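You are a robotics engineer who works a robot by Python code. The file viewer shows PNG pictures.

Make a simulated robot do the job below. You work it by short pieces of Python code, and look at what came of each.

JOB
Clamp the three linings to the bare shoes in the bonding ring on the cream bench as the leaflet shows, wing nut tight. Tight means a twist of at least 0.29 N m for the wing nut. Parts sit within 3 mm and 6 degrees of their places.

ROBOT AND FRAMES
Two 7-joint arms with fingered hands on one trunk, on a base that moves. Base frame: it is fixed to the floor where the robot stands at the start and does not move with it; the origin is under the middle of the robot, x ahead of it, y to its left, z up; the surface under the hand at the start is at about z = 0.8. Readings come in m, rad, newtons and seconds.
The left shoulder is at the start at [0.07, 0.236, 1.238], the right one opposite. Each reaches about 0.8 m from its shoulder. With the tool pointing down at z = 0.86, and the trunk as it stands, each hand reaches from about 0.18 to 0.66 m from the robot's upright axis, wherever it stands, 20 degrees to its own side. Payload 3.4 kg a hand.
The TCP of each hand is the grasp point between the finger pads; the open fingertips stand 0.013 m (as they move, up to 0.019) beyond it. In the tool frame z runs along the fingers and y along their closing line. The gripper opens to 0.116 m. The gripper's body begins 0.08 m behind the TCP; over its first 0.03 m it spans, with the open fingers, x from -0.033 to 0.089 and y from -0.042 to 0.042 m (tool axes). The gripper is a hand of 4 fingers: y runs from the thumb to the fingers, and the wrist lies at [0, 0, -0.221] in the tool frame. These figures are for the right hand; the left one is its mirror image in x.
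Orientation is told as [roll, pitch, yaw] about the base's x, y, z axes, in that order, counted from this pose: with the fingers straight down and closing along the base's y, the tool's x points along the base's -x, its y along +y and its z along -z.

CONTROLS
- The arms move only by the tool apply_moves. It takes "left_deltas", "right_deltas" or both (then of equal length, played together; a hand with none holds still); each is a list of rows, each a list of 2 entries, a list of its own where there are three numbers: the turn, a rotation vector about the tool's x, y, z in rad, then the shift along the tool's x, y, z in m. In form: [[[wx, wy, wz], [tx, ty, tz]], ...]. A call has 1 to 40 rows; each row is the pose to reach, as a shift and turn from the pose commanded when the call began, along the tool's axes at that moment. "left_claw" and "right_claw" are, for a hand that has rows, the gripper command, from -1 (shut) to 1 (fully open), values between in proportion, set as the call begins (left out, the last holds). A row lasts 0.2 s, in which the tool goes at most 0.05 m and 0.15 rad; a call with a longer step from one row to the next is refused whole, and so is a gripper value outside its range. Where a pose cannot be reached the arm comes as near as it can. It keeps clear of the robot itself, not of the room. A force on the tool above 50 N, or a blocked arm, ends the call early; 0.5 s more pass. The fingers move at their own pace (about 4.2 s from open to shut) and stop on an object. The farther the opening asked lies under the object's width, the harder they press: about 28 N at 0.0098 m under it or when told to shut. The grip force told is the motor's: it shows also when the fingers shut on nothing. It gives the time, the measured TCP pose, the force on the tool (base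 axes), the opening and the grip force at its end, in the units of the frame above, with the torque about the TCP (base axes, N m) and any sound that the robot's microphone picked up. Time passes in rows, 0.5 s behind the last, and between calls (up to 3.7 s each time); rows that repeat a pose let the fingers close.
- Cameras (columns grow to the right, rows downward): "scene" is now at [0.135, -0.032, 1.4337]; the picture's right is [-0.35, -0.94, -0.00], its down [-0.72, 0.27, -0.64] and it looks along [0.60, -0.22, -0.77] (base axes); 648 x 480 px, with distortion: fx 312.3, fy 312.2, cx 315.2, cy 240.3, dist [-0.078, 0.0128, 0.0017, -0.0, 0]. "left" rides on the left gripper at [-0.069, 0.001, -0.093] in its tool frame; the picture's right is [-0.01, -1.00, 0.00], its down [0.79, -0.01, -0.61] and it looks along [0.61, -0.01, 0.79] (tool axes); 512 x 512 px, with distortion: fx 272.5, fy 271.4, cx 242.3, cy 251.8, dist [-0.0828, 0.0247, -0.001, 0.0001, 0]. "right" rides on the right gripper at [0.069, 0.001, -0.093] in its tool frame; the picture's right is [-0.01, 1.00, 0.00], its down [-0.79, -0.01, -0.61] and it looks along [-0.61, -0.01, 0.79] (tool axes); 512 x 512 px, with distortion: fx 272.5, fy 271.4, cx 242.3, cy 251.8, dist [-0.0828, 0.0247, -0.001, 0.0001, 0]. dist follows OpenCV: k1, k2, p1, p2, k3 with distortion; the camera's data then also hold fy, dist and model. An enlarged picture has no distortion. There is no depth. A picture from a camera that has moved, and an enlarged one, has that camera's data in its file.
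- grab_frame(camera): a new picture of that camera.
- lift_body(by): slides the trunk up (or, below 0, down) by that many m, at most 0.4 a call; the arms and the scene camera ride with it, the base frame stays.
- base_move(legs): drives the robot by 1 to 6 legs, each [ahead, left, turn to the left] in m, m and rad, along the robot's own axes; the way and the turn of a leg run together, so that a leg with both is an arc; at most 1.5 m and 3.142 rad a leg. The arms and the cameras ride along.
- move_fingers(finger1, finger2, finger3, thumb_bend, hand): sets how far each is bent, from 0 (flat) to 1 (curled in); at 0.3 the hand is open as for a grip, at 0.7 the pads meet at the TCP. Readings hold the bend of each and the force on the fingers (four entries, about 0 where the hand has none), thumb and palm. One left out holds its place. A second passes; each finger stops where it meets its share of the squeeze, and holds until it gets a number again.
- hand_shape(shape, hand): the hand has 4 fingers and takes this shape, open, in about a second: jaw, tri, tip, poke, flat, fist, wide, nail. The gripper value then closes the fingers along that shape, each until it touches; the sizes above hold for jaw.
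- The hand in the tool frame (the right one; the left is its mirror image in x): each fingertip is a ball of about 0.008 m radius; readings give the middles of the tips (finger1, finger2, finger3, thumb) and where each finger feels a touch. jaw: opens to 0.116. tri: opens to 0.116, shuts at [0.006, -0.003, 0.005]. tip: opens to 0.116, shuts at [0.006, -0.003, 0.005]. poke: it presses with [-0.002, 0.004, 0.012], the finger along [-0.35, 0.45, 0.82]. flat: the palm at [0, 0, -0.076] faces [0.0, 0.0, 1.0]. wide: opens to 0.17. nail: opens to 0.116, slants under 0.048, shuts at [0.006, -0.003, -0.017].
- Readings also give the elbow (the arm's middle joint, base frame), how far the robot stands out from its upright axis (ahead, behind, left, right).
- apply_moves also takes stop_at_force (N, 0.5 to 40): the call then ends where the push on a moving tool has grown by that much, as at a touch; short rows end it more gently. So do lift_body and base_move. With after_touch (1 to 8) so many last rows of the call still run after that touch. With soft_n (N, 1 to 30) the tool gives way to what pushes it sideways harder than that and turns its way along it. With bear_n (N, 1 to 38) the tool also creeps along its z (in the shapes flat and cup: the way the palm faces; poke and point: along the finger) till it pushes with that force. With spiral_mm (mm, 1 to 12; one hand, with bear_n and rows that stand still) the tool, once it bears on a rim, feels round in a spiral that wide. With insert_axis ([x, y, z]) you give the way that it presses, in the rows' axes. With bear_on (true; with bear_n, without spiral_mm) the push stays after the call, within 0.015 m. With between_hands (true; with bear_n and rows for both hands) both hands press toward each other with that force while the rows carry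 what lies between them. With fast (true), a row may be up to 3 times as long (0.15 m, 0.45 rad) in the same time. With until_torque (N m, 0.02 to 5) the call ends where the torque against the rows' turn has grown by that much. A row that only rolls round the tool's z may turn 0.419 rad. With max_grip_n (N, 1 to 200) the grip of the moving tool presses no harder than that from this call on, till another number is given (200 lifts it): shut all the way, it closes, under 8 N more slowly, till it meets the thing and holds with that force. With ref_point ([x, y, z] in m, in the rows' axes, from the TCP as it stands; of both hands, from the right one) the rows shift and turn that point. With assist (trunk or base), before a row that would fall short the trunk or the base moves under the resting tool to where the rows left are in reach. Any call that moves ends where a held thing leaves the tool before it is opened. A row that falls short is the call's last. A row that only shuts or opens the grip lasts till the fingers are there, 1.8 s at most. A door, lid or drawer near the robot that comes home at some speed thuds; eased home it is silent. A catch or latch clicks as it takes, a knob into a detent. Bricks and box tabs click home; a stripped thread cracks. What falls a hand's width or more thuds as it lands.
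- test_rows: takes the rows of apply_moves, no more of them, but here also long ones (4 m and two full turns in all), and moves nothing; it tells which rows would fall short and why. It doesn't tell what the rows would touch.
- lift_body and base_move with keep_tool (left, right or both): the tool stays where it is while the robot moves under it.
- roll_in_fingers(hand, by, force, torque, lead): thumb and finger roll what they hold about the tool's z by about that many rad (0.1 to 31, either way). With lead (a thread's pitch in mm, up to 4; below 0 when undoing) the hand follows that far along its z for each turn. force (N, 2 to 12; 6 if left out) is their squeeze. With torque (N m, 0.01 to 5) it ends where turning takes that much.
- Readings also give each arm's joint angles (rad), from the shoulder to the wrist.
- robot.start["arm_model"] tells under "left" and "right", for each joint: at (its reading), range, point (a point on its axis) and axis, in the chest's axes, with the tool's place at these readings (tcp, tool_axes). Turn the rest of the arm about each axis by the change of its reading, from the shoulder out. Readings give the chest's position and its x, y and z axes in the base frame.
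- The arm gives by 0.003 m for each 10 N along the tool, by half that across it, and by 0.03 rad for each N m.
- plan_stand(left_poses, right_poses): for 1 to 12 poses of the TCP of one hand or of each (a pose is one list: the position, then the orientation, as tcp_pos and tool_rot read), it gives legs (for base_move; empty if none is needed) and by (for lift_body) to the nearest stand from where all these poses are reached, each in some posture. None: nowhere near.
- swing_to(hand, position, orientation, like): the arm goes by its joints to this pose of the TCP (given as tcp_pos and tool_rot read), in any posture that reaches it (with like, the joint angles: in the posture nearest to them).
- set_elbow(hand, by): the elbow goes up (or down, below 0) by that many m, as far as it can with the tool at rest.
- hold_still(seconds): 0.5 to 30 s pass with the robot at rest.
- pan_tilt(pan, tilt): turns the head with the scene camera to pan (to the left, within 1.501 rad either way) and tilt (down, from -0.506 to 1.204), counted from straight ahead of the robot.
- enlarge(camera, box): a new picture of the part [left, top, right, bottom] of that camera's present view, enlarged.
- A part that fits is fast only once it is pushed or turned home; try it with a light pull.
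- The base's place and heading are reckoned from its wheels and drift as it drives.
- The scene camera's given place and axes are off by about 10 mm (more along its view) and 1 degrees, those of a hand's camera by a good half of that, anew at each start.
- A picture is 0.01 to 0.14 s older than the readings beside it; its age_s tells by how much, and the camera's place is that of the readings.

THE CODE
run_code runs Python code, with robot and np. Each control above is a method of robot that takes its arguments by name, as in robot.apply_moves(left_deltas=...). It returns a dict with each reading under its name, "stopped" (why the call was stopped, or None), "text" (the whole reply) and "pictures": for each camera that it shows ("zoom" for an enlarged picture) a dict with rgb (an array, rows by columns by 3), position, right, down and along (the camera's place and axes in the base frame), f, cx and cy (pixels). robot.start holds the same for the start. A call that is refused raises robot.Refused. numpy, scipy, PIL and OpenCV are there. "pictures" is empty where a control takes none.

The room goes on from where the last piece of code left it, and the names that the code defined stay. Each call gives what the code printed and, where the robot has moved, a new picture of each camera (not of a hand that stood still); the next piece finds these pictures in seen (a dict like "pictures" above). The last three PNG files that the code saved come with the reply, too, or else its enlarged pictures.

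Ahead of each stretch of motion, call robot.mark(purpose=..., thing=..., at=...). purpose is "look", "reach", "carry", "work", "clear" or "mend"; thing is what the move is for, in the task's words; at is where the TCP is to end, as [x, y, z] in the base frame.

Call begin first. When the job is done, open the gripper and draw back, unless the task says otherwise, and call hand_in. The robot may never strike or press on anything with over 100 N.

Request:
begin()

```text
The code runs in /workdir/runs/start0.
time: 0.0
left_tcp_pos: [0.4759, 0.0336, 1.1478]
left_tool_rot: [0.003, 0.0, 0.0]
left_contact_force: [-0.4, 0.0, 0.1]
left_wrist_torque: [0.01, 0.01, 0.0]
left_opening: 0.1159
left_grasp_force: 0.1
left_shape: jaw
left_bend: [0.3, 0.3, 0.3, 0.3]
left_finger forces: [0.1, 0.1, 0.0, 0.1, 0.1, 0.1]
left_fingertips: [[-0.0198, 0.0658, 0.0052], [0.019, 0.0656, 0.0063], [0.0187, -0.0653, 0.0053], [-0.0191, -0.0656, 0.005]]
left_joint angles: [1.679, 0.304, -1.299, 1.459, -1.499, 1.883, -0.389]
left_elbow: [0.3354, 0.291, 1.2765]
right_tcp_pos: [0.3617, -0.4057, 1.0609]
right_tool_rot: [0.003, 0.003, 0.001]
right_contact_force: [0.0, 0.7, -1.0]
right_wrist_torque: [-0.02, -0.02, 0.02]
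right_opening: 0.116
right_grasp_force: 0.1
right_shape: jaw
right_bend: [0.3, 0.3, 0.3, 0.3]
right_finger forces: [0.1, 0.0, 0.0, 0.0, 0.1, 0.1]
right_fingertips: [[0.0196, 0.065, 0.0053], [-0.0189, 0.0661, 0.0049], [-0.0189, -0.0661, 0.0049], [0.0193, -0.0663, 0.0049]]
right_joint angles: [0.401, 1.836, -0.374, 2.105, -1.34, 1.48, 1.993]
right_elbow: [0.0732, -0.5029, 1.3053]
trunk travel left (down, up): [-0.744, 0.196]
robot x, y, heading: [0.0013, -0.0009, 0.0]
stands out: [0.571, 0.263, 0.359, 0.574]
chest position: [0.0017, -0.0016, 1.2384]
chest axes: [[1.0, 0.0, -0.0024], [0.0, 1.0, 0.0013], [0.0024, -0.0013, 1.0]]
head pan, tilt: [-0.354, 0.869]
at 0 s; pictures: scene, right, left
```

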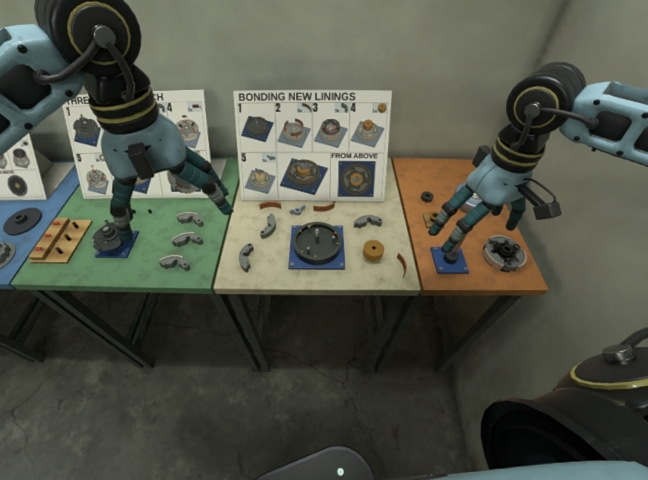

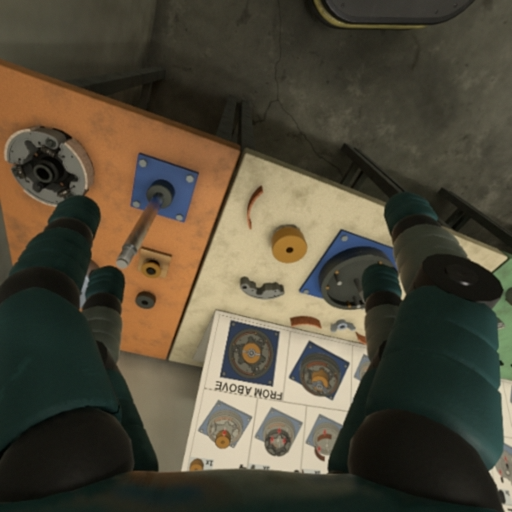

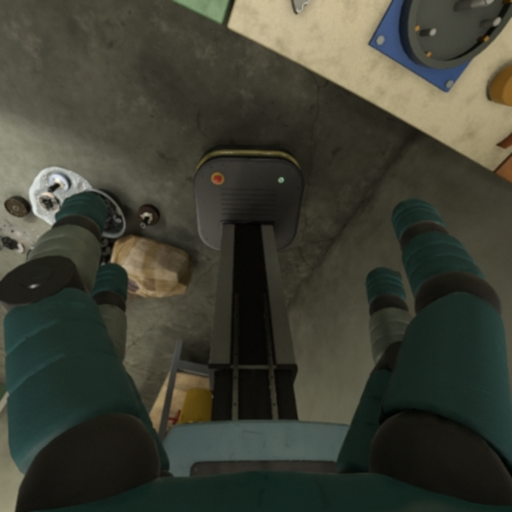

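```python
from PIL import Image
import cv2
def save(p,name,scale=1):
    im=Image.fromarray(p['rgb'] if isinstance(p,dict) else p)
    if scale!=1: im=im.resize((int(im.width*scale),int(im.height*scale)),Image.LANCZOS)
    im.save(name)
r=robot.enlarge(camera='scene',box=[228,85,398,205]); z=r['pictures']['zoom']; print(z['rgb'].shape, {k:v for k,v in z.items() if k!='rgb'}); save(z,'a.png')
r=robot.enlarge(camera='scene',box=[215,185,425,305]); z1=r['pictures']['zoom']; save(z1,'b.png')
print(r['text'])
print(robot.start.keys())
print({k:v for k,v in robot.start['pictures']['scene'].items() if k!='rgb'})
print(robot.start['arm_model'])
```

```text
(481, 648, 3) {'position': array([ 0.135 , -0.032 ,  1.4337]), 'right': array([-3.465e-01, -9.380e-01, -4.000e-04]), 'down': array([-0.7175,  0.2654, -0.644 ]), 'along': array([ 0.6042, -0.2228, -0.765 ]), 'f': 1158.7, 'cx': 332.4, 'cy': 602.6, 'age_s': 0.028}
3.05 times; it has an f, cx and cy of its own
dict_keys(['stopped', 'text', 'time', 'left_tcp_pos', 'left_tool_rot', 'left_contact_force', 'left_wrist_torque', 'left_opening', 'left_grasp_force', 'left_shape', 'left_bend', 'left_finger forces', 'left_fingertips', 'left_joint angles', 'left_elbow', 'right_tcp_pos', 'right_tool_rot', 'right_contact_force', 'right_wrist_torque', 'right_opening', 'right_grasp_force', 'right_shape', 'right_bend', 'right_finger forces', 'right_fingertips', 'right_joint angles', 'right_elbow', 'trunk travel left (down, up)', 'robot x, y, heading', 'stands out', 'chest position', 'chest axes', 'head pan, tilt', 'pictures', 'arm_model'])
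{'position': array([ 0.135 , -0.032 ,  1.4337]), 'right': array([-3.465e-01, -9.380e-01, -4.000e-04]), 'down': array([-0.7175,  0.2654, -0.644 ]), 'along': array([ 0.6042, -0.2228, -0.765 ]), 'f': 312.3, 'cx': 315.2, 'cy': 240.3, 'fy': 312.2, 'dist': array([-0.078 ,  0.0128,  0.0017, -0.    ,  0.    ]), 'model': 'radial', 'age_s': 0.028}
{'left': {'at': [1.67918, 0.30351, -1.29818, 1.45927, -1.49976, 1.88321, -0.38973], 'range': [[-1.15192, 2.96706], [-0.40143, 2.56563], [-2.56563, 2.56563], [0.03491, 2.51327], [-2.86234, 2.86234], [-2.00713, 2.00713], [-3.00197, 3.00197]], 'point': [[0.067, 0.1709, 0.0], [0.067, 0.2378, -0.0001], [0.1449, 0.2623, 0.0085], [0.3338, 0.2932, 0.0373], [0.395, 0.2192, 0.0695], [0.4693, 0.0377, 0.1335], [0.4696, 0.0376, 0.0785]], 'axis': [[0.0, -1.0, 0.0013], [-0.1105, 0.0013, 0.9939], [-0.9484, -0.299, -0.105], [0.1864, -0.2583, -0.9479], [-0.3603, 0.8797, -0.3105], [0.925, 0.38, 0.0035], [-0.0045, 0.0017, 1.0]], 'slides': [False, False, False, False, False, False, False], 'tcp': [0.4703, 0.0373, -0.0879], 'tool_axes': [[-1.0, -0.0001, -0.0045], [-0.0001, 1.0, -0.0017], [0.0045, -0.0017, -1.0]]}, 'right': {'at': [0.40073, 1.83591, -0.3735, 2.10504, -1.34111, 1.48056, 1.99352], 'range': [[-1.15192, 2.96706], [-0.40143, 2.56563], [-2.56563, 2.56563], [0.03491, 2.51327], [-2.86234, 2.86234], [-2.00713, 2.00713], [-3.00197, 3.00197]], 'point': [[0.067, -0.1675, 0.0005], [0.067, -0.2344, 0.0006], [0.0586, -0.3136, 0.0204], [0.0675, -0.501, 0.068], [0.1677, -0.4865, 0.0661], [0.3551, -0.4021, 0.048], [0.3553, -0.4022, -0.007]], 'axis': [[0.0, -1.0, 0.0013], [-0.9198, -0.0005, -0.3924], [-0.1028, -0.9648, 0.2422], [-0.0169, 0.2452, 0.9693], [0.9083, 0.409, -0.0876], [-0.4108, 0.9117, -0.0029], [0.0035, -0.0016, -1.0]], 'slides': [False, False, False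, False, False, False, False], 'tcp': [0.3559, -0.4024, -0.1734], 'tool_axes': [[-1.0, -0.0005, -0.0035], [-0.0005, 1.0, -0.0016], [0.0035, -0.0016, -1.0]]}}
at 0 s; pictures: a.png, b.png
```

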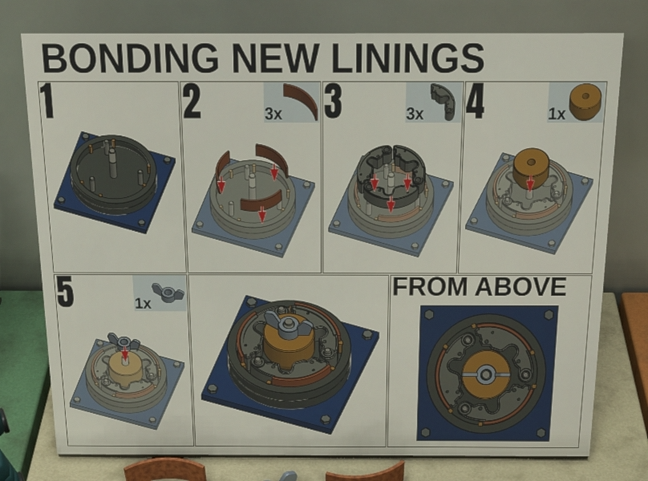

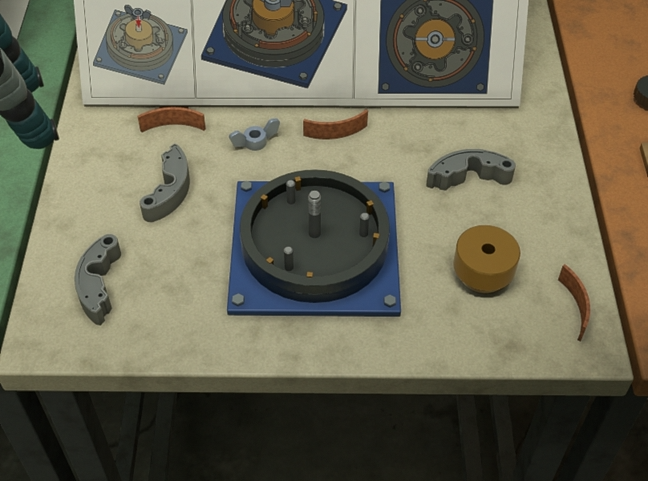

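```python
def zoom(cam,box,name=None,scale=1):
    z=robot.enlarge(camera=cam,box=list(map(int,box)))['pictures']['zoom']
    if name: save(z,name,scale)
    return z
zoom('scene',[326,150,392,201],'a.png',1.6)
zoom('scene',[272,148,336,198],'b.png',1.6)
zoom('scene',[272,100,352,152],'c.png',1.6);
```

```text
at 0 s; pictures: a.png, b.png, c.png
```

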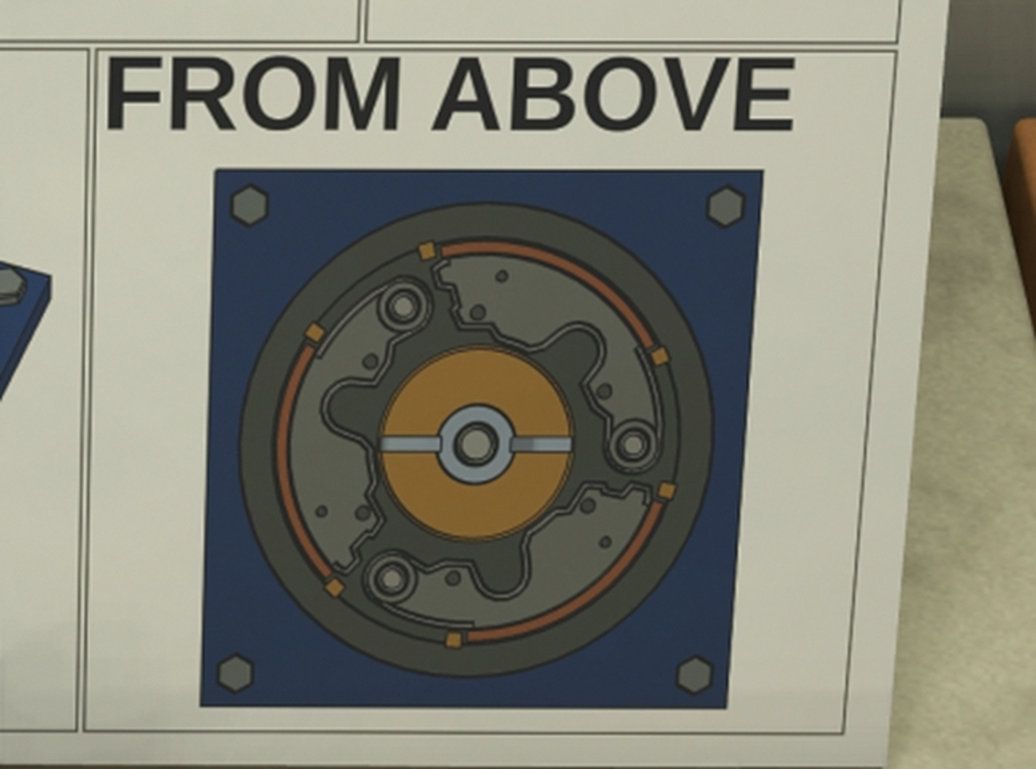

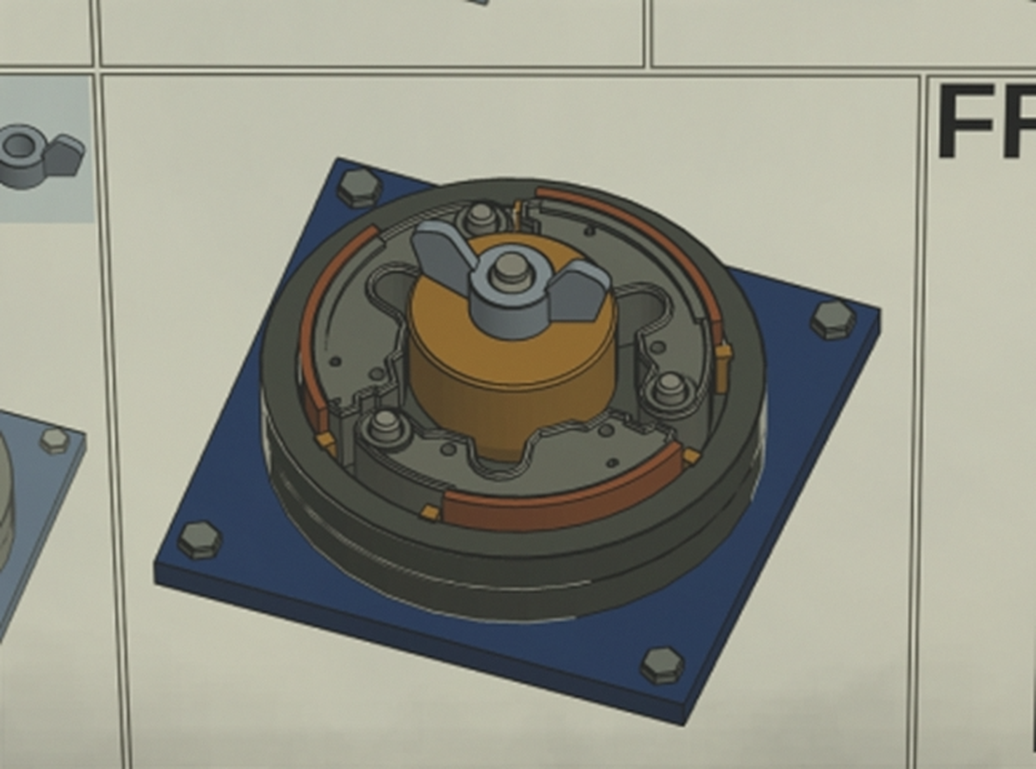

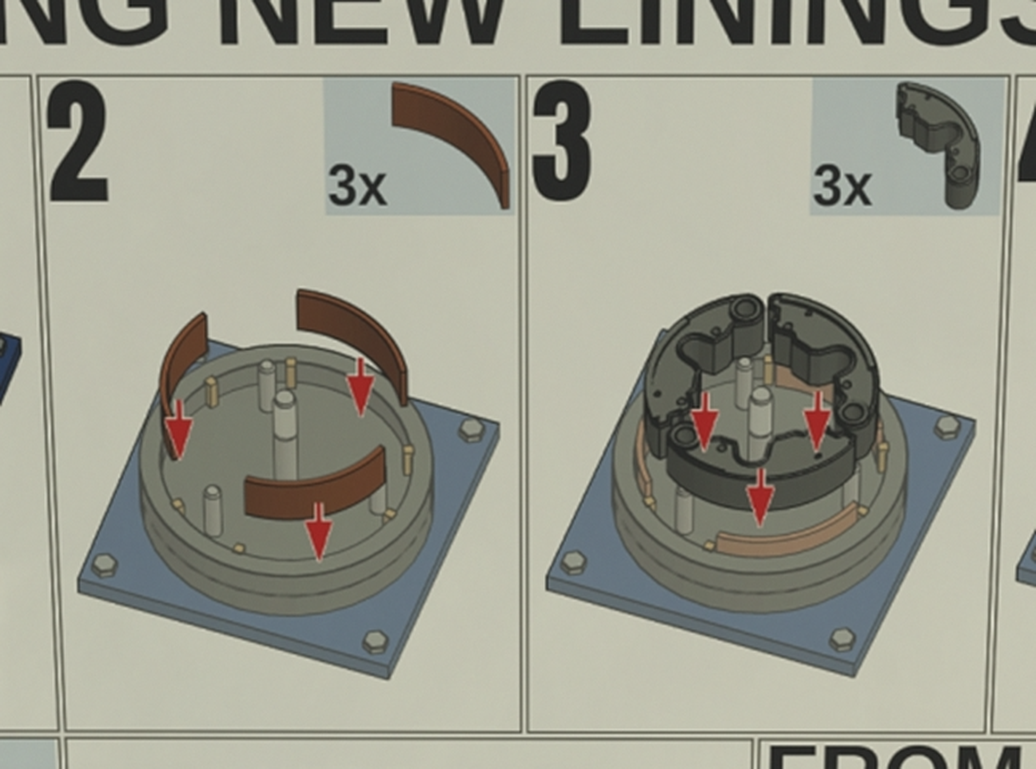

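```python
zoom('scene',[232,100,300,152],'a.png',1.6)
zoom('scene',[336,100,398,152],'b.png',1.6)
zoom('scene',[280,218,354,274],'c.png',1.6);
```

```text
at 0 s; pictures: a.png, b.png, c.png
```

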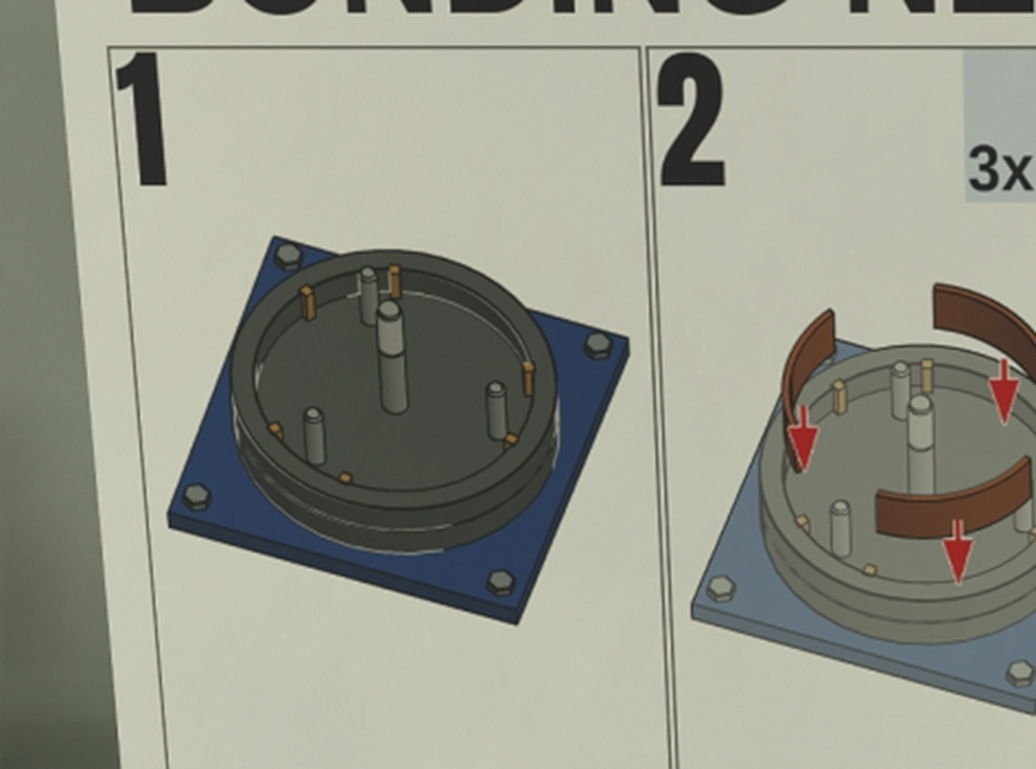

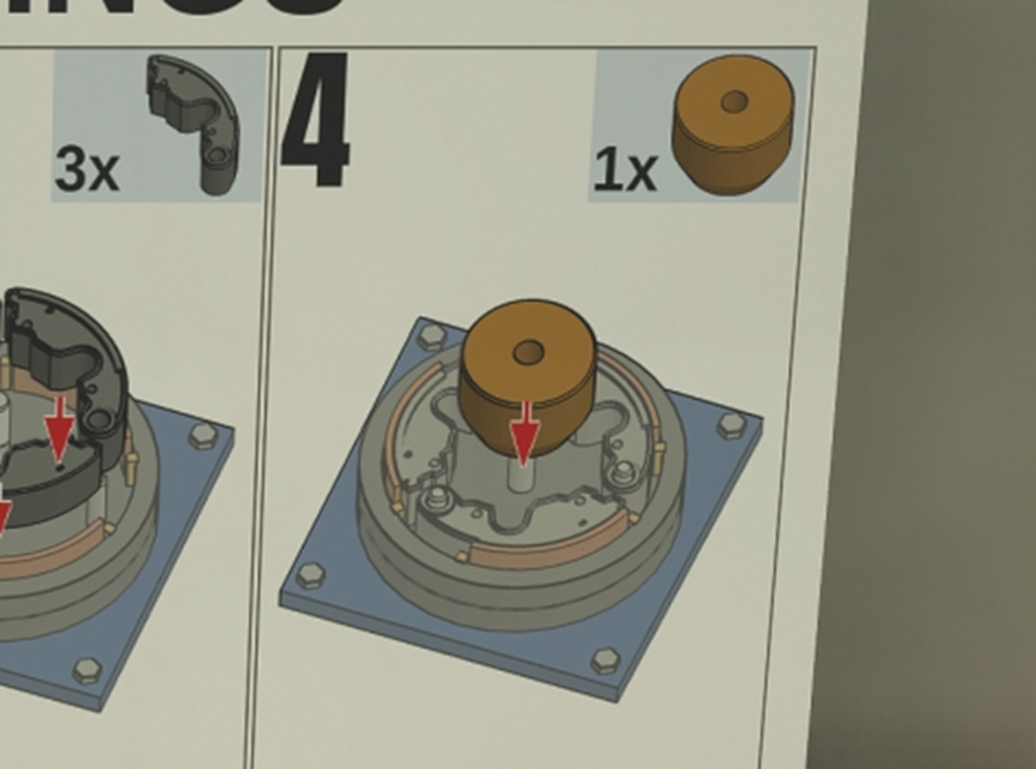

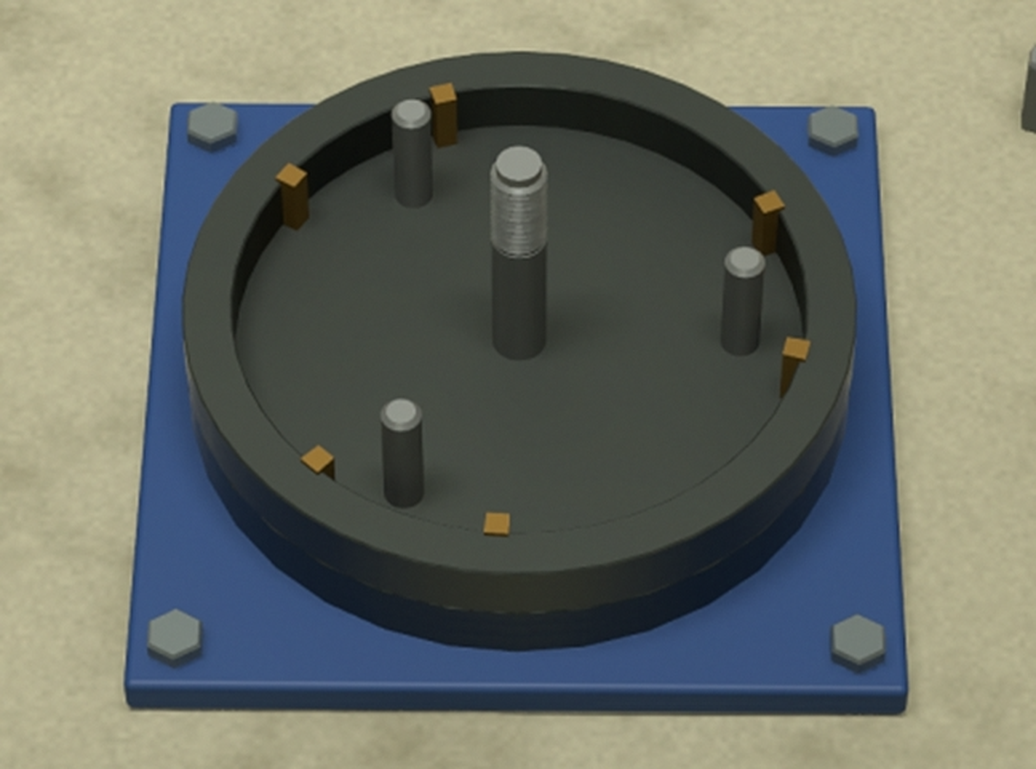

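```python
Z={}
Z['ring']=zoom('scene',[280,218,354,274])
Z['L']=zoom('scene',[225,205,305,275],'a.png',1.6)
Z['B']=zoom('scene',[255,185,345,235],'b.png',1.6)
Z['R']=zoom('scene',[345,205,420,283],'c.png',1.6);
```

```text
at 0 s; pictures: a.png, b.png, c.png
```

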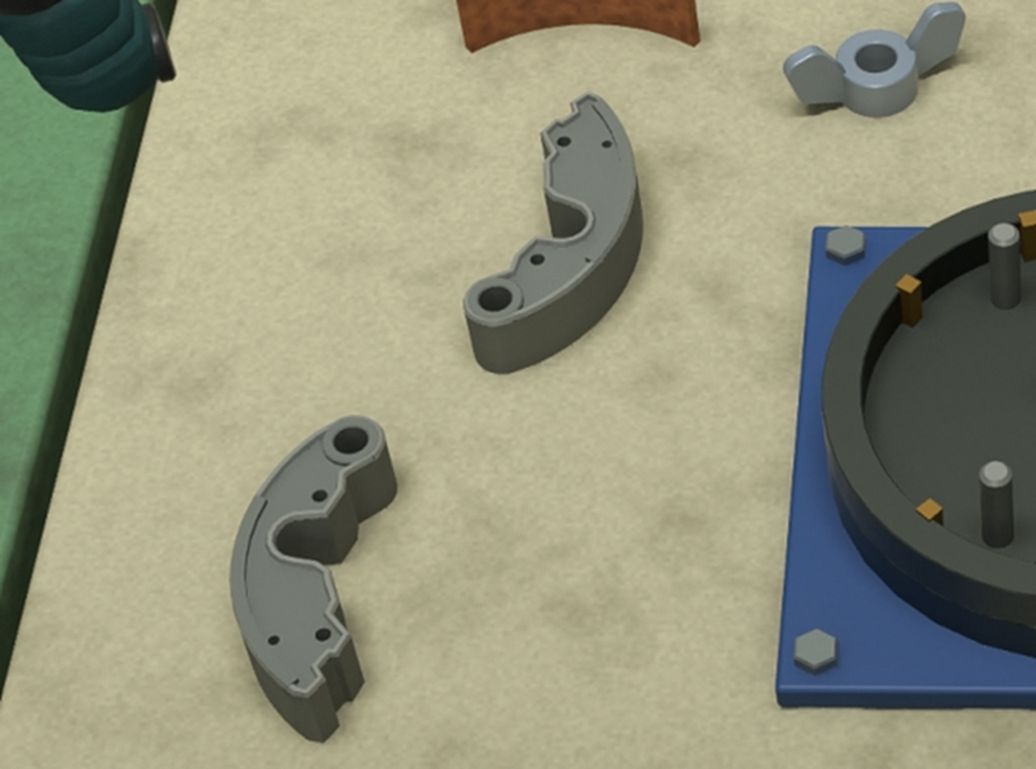

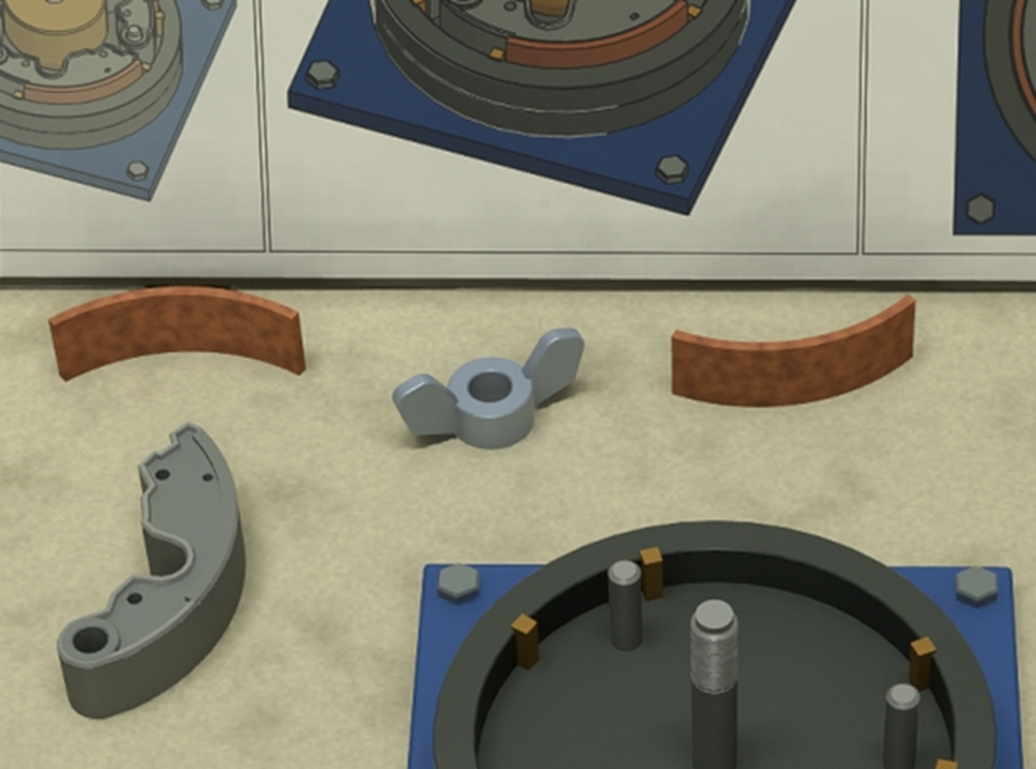

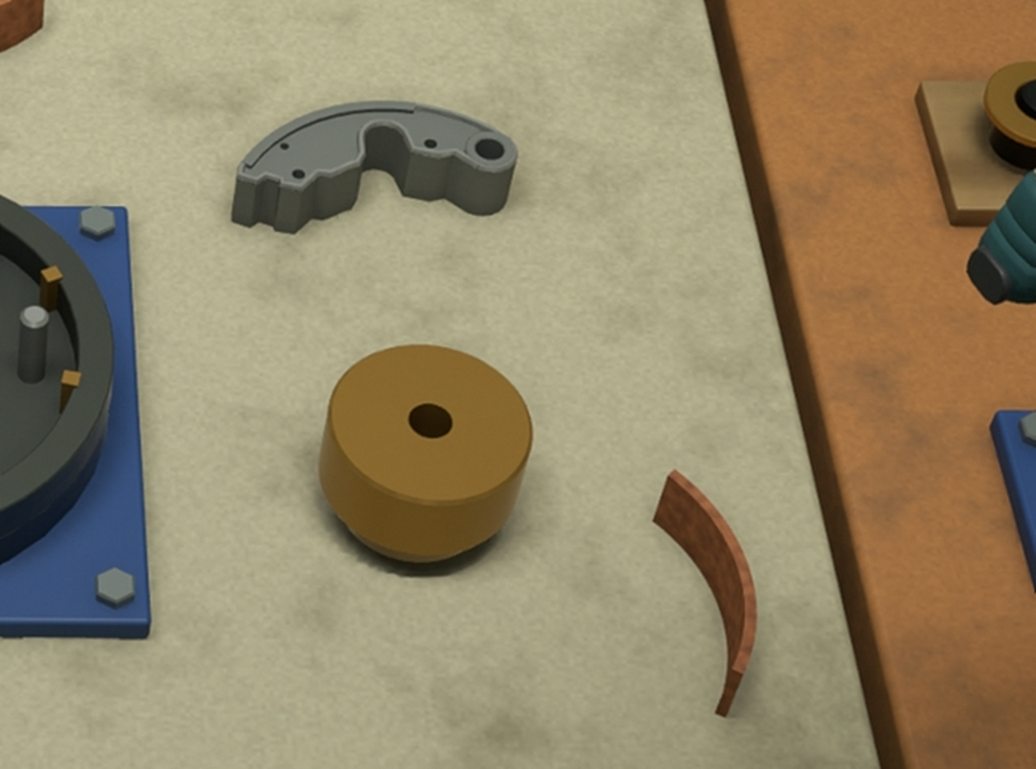

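```python
Z['r1']=zoom('right',[230,180,400,350],'a.png',2)
Z['l1']=zoom('left',[362,0,512,150],'b.png',2)
Z['r2']=zoom('right',[205,305,305,405],'c.png',2)
for k in Z: print(k,Z[k]['rgb'].shape,{a:b for a,b in Z[k].items() if a!='rgb'})
```

```text
ring (481, 648, 3) {'position': array([ 0.135 , -0.032 ,  1.4337]), 'right': array([-3.465e-01, -9.380e-01, -4.000e-04]), 'down': array([-0.7175,  0.2654, -0.644 ]), 'along': array([ 0.6042, -0.2228, -0.765 ]), 'f': 2677.0, 'cx': 308.3, 'cy': 191.7, 'age_s': 0.028}
L (481, 648, 3) {'position': array([ 0.135 , -0.032 ,  1.4337]), 'right': array([-3.465e-01, -9.380e-01, -4.000e-04]), 'down': array([-0.7175,  0.2654, -0.644 ]), 'along': array([ 0.6042, -0.2228, -0.765 ]), 'f': 2131.7, 'cx': 668.9, 'cy': 243.1, 'age_s': 0.028}
B (481, 648, 3) {'position': array([ 0.135 , -0.032 ,  1.4337]), 'right': array([-3.465e-01, -9.380e-01, -4.000e-04]), 'down': array([-0.7175,  0.2654, -0.644 ]), 'along': array([ 0.6042, -0.2228, -0.765 ]), 'f': 2237.4, 'cx': 433.5, 'cy': 459.0, 'age_s': 0.028}
R (481, 648, 3) {'position': array([ 0.135 , -0.032 ,  1.4337]), 'right': array([-3.465e-01, -9.380e-01, -4.000e-04]), 'down': array([-0.7175,  0.2654, -0.644 ]), 'along': array([ 0.6042, -0.2228, -0.765 ]), 'f': 1907.2, 'cx': -90.4, 'cy': 218.0, 'age_s': 0.028}
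r1 (512, 512, 3) {'position': array([ 0.2906, -0.404 ,  1.1545]), 'right': array([ 7.6e-03,  1.0e+00, -2.0e-04]), 'down': array([ 0.7952, -0.0059,  0.6063]), 'along': array([ 0.6063, -0.0047, -0.7953]), 'f': 789.8, 'cx': 36.8, 'cy': 215.1, 'age_s': 0.031}
l1 (512, 512, 3) {'position': array([0.5441, 0.0361, 1.2396]), 'right': array([ 0.0082, -1.    , -0.0016]), 'down': array([-0.794 , -0.0074,  0.6079]), 'along': array([-0.6079, -0.0038, -0.794 ]), 'f': 838.3, 'cx': -377.7, 'cy': 833.1, 'age_s': 0.021}
r2 (512, 512, 3) {'position': array([ 0.2906, -0.404 ,  1.1545]), 'right': array([ 7.6e-03,  1.0e+00, -2.0e-04]), 'down': array([ 0.7952, -0.0059,  0.6063]), 'along': array([ 0.6063, -0.0047, -0.7953]), 'f': 1328.0, 'cx': 191.9, 'cy': -261.5, 'age_s': 0.031}
at 0 s; pictures: a.png, b.png, c.png
```

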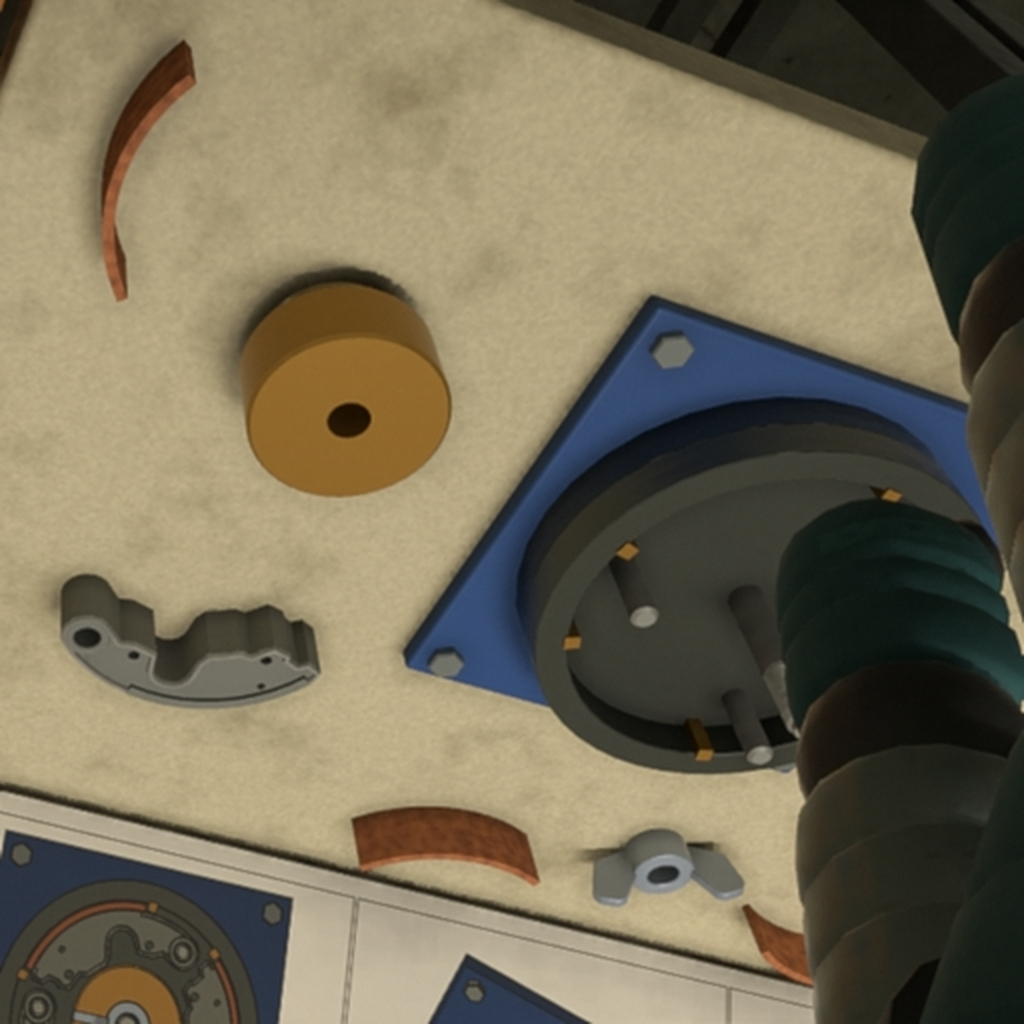

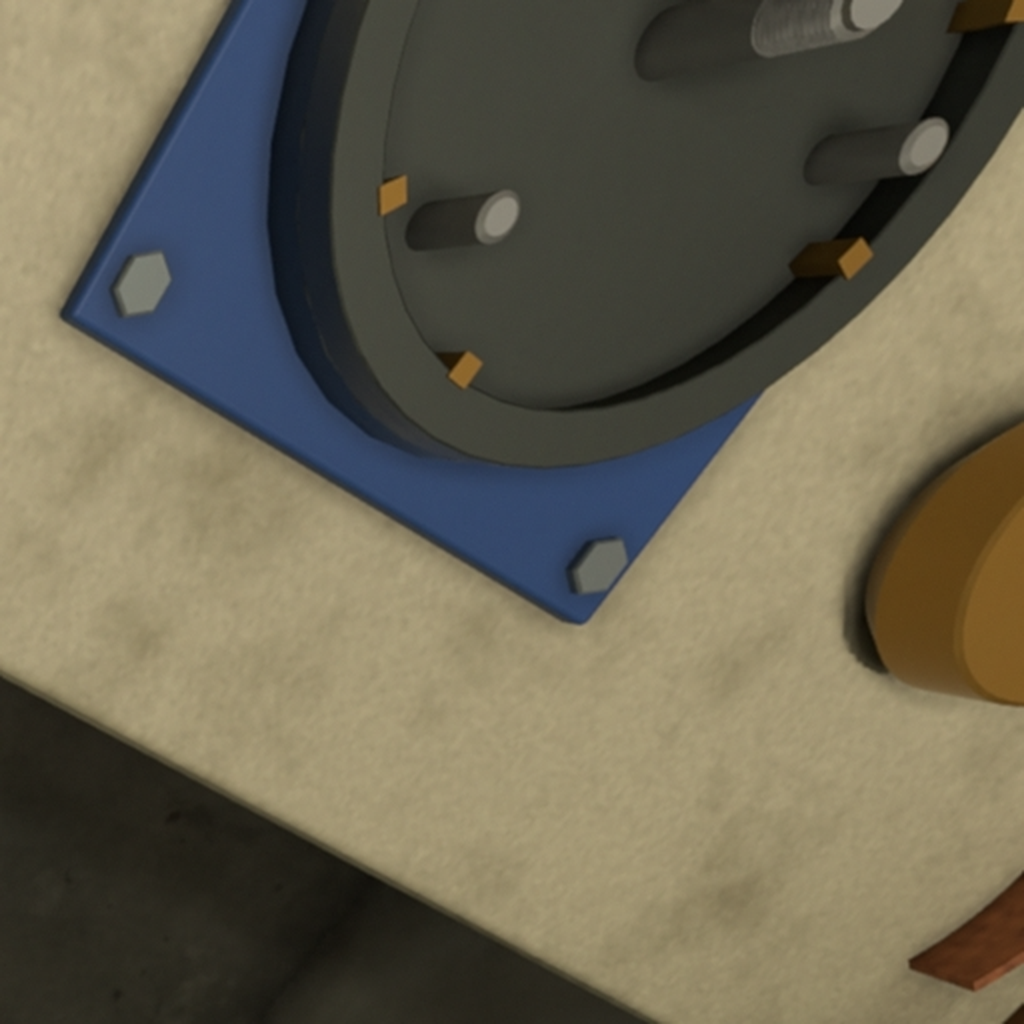

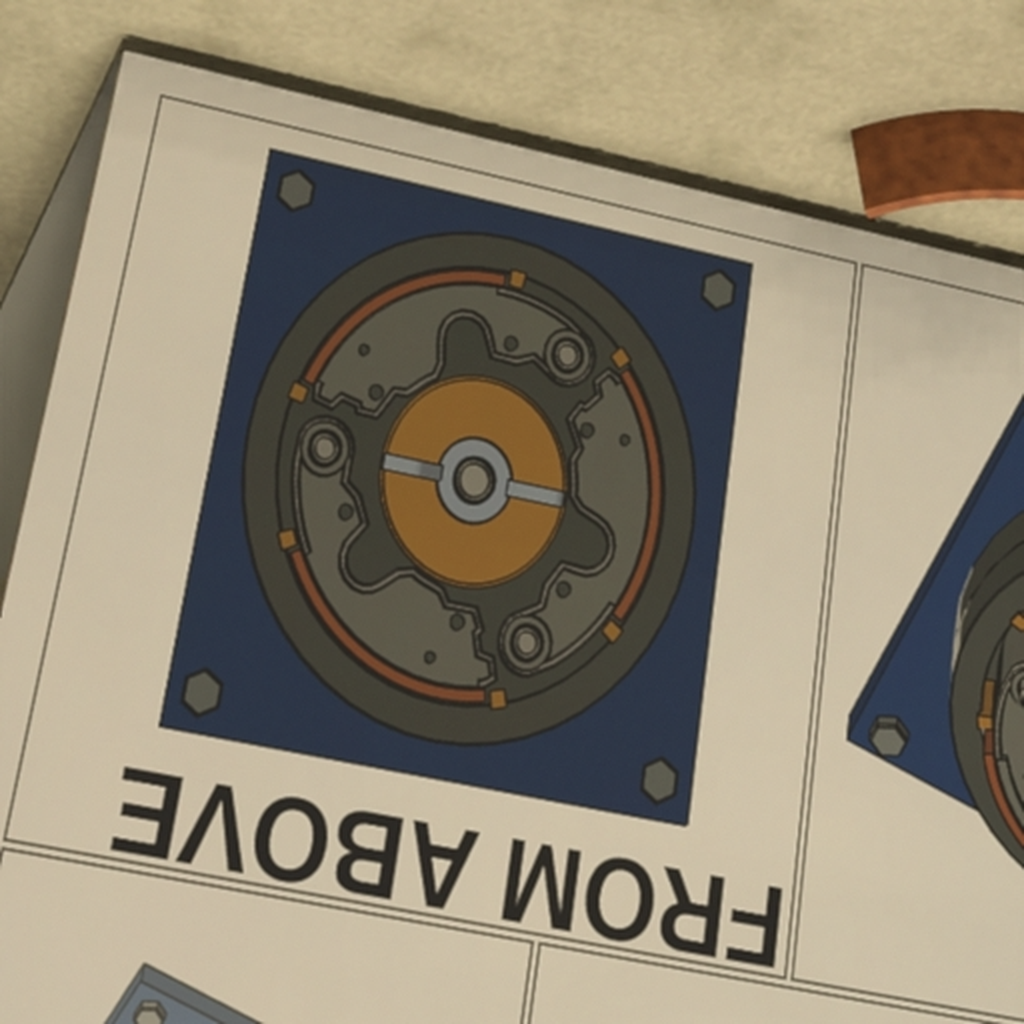

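```python
from scipy.spatial.transform import Rotation as Rot
from scipy.optimize import least_squares
np.set_printoptions(precision=4,suppress=True,linewidth=160)
def ray(p,uv,s=1):
    u=(uv[0]+.5)/s-.5; v=(uv[1]+.5)/s-.5
    if 'dist' in p:
        K=np.array([[p['f'],0,p['cx']],[0,p['fy'],p['cy']],[0,0,1]])
        x,y=cv2.undistortPoints(np.array([[[u,v]]],float),K,np.array(p['dist']))[0,0]
    else: x=(u-p['cx'])/p['f']; y=(v-p['cy'])/p['f']
    d=np.array(p['along'])+x*np.array(p['right'])+y*np.array(p['down'])
    return np.array(p['position']),d/np.linalg.norm(d)
def tri(rays):
    A=np.zeros((3,3));b=np.zeros(3)
    for o,d in rays:
        M=np.eye(3)-np.outer(d,d);A+=M;b+=M@o
    X=np.linalg.solve(A,b)
    return X,[round(1000*np.linalg.norm(np.cross(X-o,d)),1) for o,d in rays]
def onz(p,uv,z,s=1):
    o,d=ray(p,uv,s); return o+d*(z-o[2])/d[2]
obs={'bFR':[('ring',(858,638)),('r1',(672,351)),('l1',(599,565))],
'bBR':[('ring',(833,127)),('r1',(446,663))],
'bFL':[('ring',(175,633)),('l1',(142,283))],
'pA':[('ring',(411,112)),('r1',(760,755))],
'pB':[('ring',(744,260)),('r1',(644,616)),('l1',(927,145))],
'pC':[('ring',(400,412)),('l1',(500,216))],
's1':[('ring',(796,348)),('r1',(627,551)),('l1',(855,258))],
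's2':[('ring',(768,202)),('r1',(572,643))],
's3':[('ring',(443,92)),('r1',(704,754))],
's6':[('ring',(497,523)),('r1',(891,495)),('l1',(465,370))],
's5':[('ring',(317,459)),('l1',(394,195))],
'stud':[('ring',(519,163)),('l1',(873,2))],
'cone':[('R',(430,420)),('r1',(349,420))],
'shoeR':[('R',(489,148)),('r1',(87,637))],
'nut':[('B',(490,385)),('r1',(663,875))],
}
sc=lambda k:2 if k[0] in 'rl' and k!='ring' else 1.6
for n,o in obs.items(): print(n,*tri([ray(Z[k],uv,sc(k)) for k,uv in o]))
S0=robot.start['pictures']['scene']
for uv in [(213,290),(420,291),(400,200),(235,200),(387,201),(233,91),(391,91)]: print(uv,onz(S0,uv,0.8))
```

```text
bFR [ 0.5211 -0.2477  0.82  ] [np.float64(5.7), np.float64(4.5), np.float64(5.0)]
bBR [ 0.6461 -0.2919  0.8101] [np.float64(1.4), np.float64(1.4)]
bFL [ 0.5602 -0.1306  0.8326] [np.float64(0.5), np.float64(0.5)]
pA [ 0.6498 -0.2055  0.8438] [np.float64(0.9), np.float64(0.9)]
pB [ 0.5837 -0.2511  0.8526] [np.float64(6.1), np.float64(4.4), np.float64(4.8)]
pC [ 0.5681 -0.175   0.8649] [np.float64(0.4), np.float64(0.4)]
s1 [ 0.5695 -0.2555  0.8423] [np.float64(5.9), np.float64(4.5), np.float64(5.0)]
s2 [ 0.6153 -0.264   0.832 ] [np.float64(1.0), np.float64(1.0)]
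s3 [ 0.6614 -0.2159  0.8335] [np.float64(1.1), np.float64(1.1)]
s6 [ 0.5521 -0.1916  0.8416] [np.float64(5.4), np.float64(3.9), np.float64(4.2)]
s5 [ 0.5713 -0.161   0.8547] [np.float64(0.6), np.float64(0.6)]
stud [ 0.5911 -0.2046  0.892 ] [np.float64(0.3), np.float64(0.3)]
cone [ 0.5368 -0.3353  0.8306] [np.float64(1.7), np.float64(1.7)]
shoeR [ 0.6288 -0.4031  0.8156] [np.float64(1.5), np.float64(1.5)]
nut [ 0.7464 -0.204   0.8137] [np.float64(1.0), np.float64(1.0)]
(213, 290) [0.5755 0.0627 0.8   ]
(420, 291) [ 0.4037 -0.394   0.8   ]
(400, 200) [ 0.6958 -0.5101  0.8   ]
(235, 200) [ 0.8674 -0.0458  0.8   ]
(387, 201) [ 0.7052 -0.4709  0.8   ]
(233, 91) [ 1.6179 -0.1731  0.8   ]
(391, 91) [ 1.3624 -0.8591  0.8   ]
at 0 s; pictures: none, as the robot has not moved
```

```python
L0=robot.start['pictures']['left'];R0=robot.start['pictures']['right']
X,e=tri([ray(S0,(340,471)),ray(L0,(281,180))]);print('light',X,e)
for uv in [(250,150),(197,165),(302,168),(200,235),(296,238)]: print(onz(L0,uv,X[2]),onz(L0,uv,0.08))
h=-0.358; Rb=np.array([[np.cos(h),np.sin(h),0],[-np.sin(h),np.cos(h),0],[0,0,1]])
for uv in [(265,370),(378,370),(387,370),(437,370),(150,366)]: print('leg',Rb@onz(S0,uv,0))
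print('leaflet corner',[ (Rb@tri([ray(S0,a),ray(R0,b)])[0]) for a,b in [((386,201),(216,311)),((376,160),(220,376)),((338,160),(273,385)),((373,197),(230,320)),((383,107),(197,465))]])
for n,k,uv,z in [('lin1','B',(180,290),.82),('lin2','B',(800,343),.82),('lin3','R',(742,565),.82),('sh1','L',(351,440),.82),('sh2','L',(494,298),.82),('sh3','R',(489,148),.82),('cone','R',(430,420),.84),('nut','B',(490,385),.815),('stud','ring',(519,340),.82)]:
    print(n,Rb@onz(Z[k],uv,z,1.6))
src=np.float32([[201,692],[659,779],[718,290],[296,190]])/2   # BR,BL,FL,FR
S=8;c=600;b=62.0
dst=np.float32([[c+b*S,c-b*S],[c-b*S,c-b*S],[c-b*S,c+b*S],[c+b*S,c+b*S]])
H=cv2.getPerspectiveTransform(src-0.25,dst)
top=cv2.warpPerspective(Z['r2']['rgb'],H,(1200,1200),flags=cv2.INTER_CUBIC)
save(np.clip(top*1.7,0,255).astype(np.uint8),'a.png')
```

```text
light [ 0.1559 -0.1127  0.2986] [np.float64(6.3), np.float64(6.3)]
[0.2623 0.009  0.2986] [0.1969 0.0027 0.08  ]
[0.2087 0.1944 0.2986] [0.1308 0.2311 0.08  ]
[ 0.2014 -0.1771  0.2986] [ 0.1218 -0.2267  0.08  ]
[-0.0896  0.2084  0.2986] [-0.2368  0.2484  0.08  ]
[-0.1011 -0.1932  0.2986] [-0.2509 -0.2465  0.08  ]
leg [0.5822 0.2455 0.    ]
leg [ 0.5837 -0.2625  0.    ]
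leg [ 0.5833 -0.3032  0.    ]
leg [ 0.5801 -0.5314  0.    ]
leg [0.5876 0.7793 0.    ]
leaflet corner [array([ 0.8082, -0.1858,  0.8148]), array([ 0.8782, -0.1514,  0.9058]), array([ 0.8808, -0.0437,  0.9034]), array([ 0.8297, -0.1508,  0.8106]), array([ 0.9492, -0.1619,  1.0299])]
lin1 [0.7993 0.149  0.82  ]
lin2 [ 0.7807 -0.0059  0.82  ]
lin3 [ 0.5851 -0.2004  0.82  ]
sh1 [0.6382 0.1869 0.82  ]
sh2 [0.6824 0.1586 0.82  ]
sh3 [ 0.7281 -0.1562  0.82  ]
cone [ 0.6149 -0.1236  0.84  ]
nut [0.7708 0.0704 0.815 ]
stud [0.6463 0.015  0.82  ]
at 0 s; pictures: a.png
```

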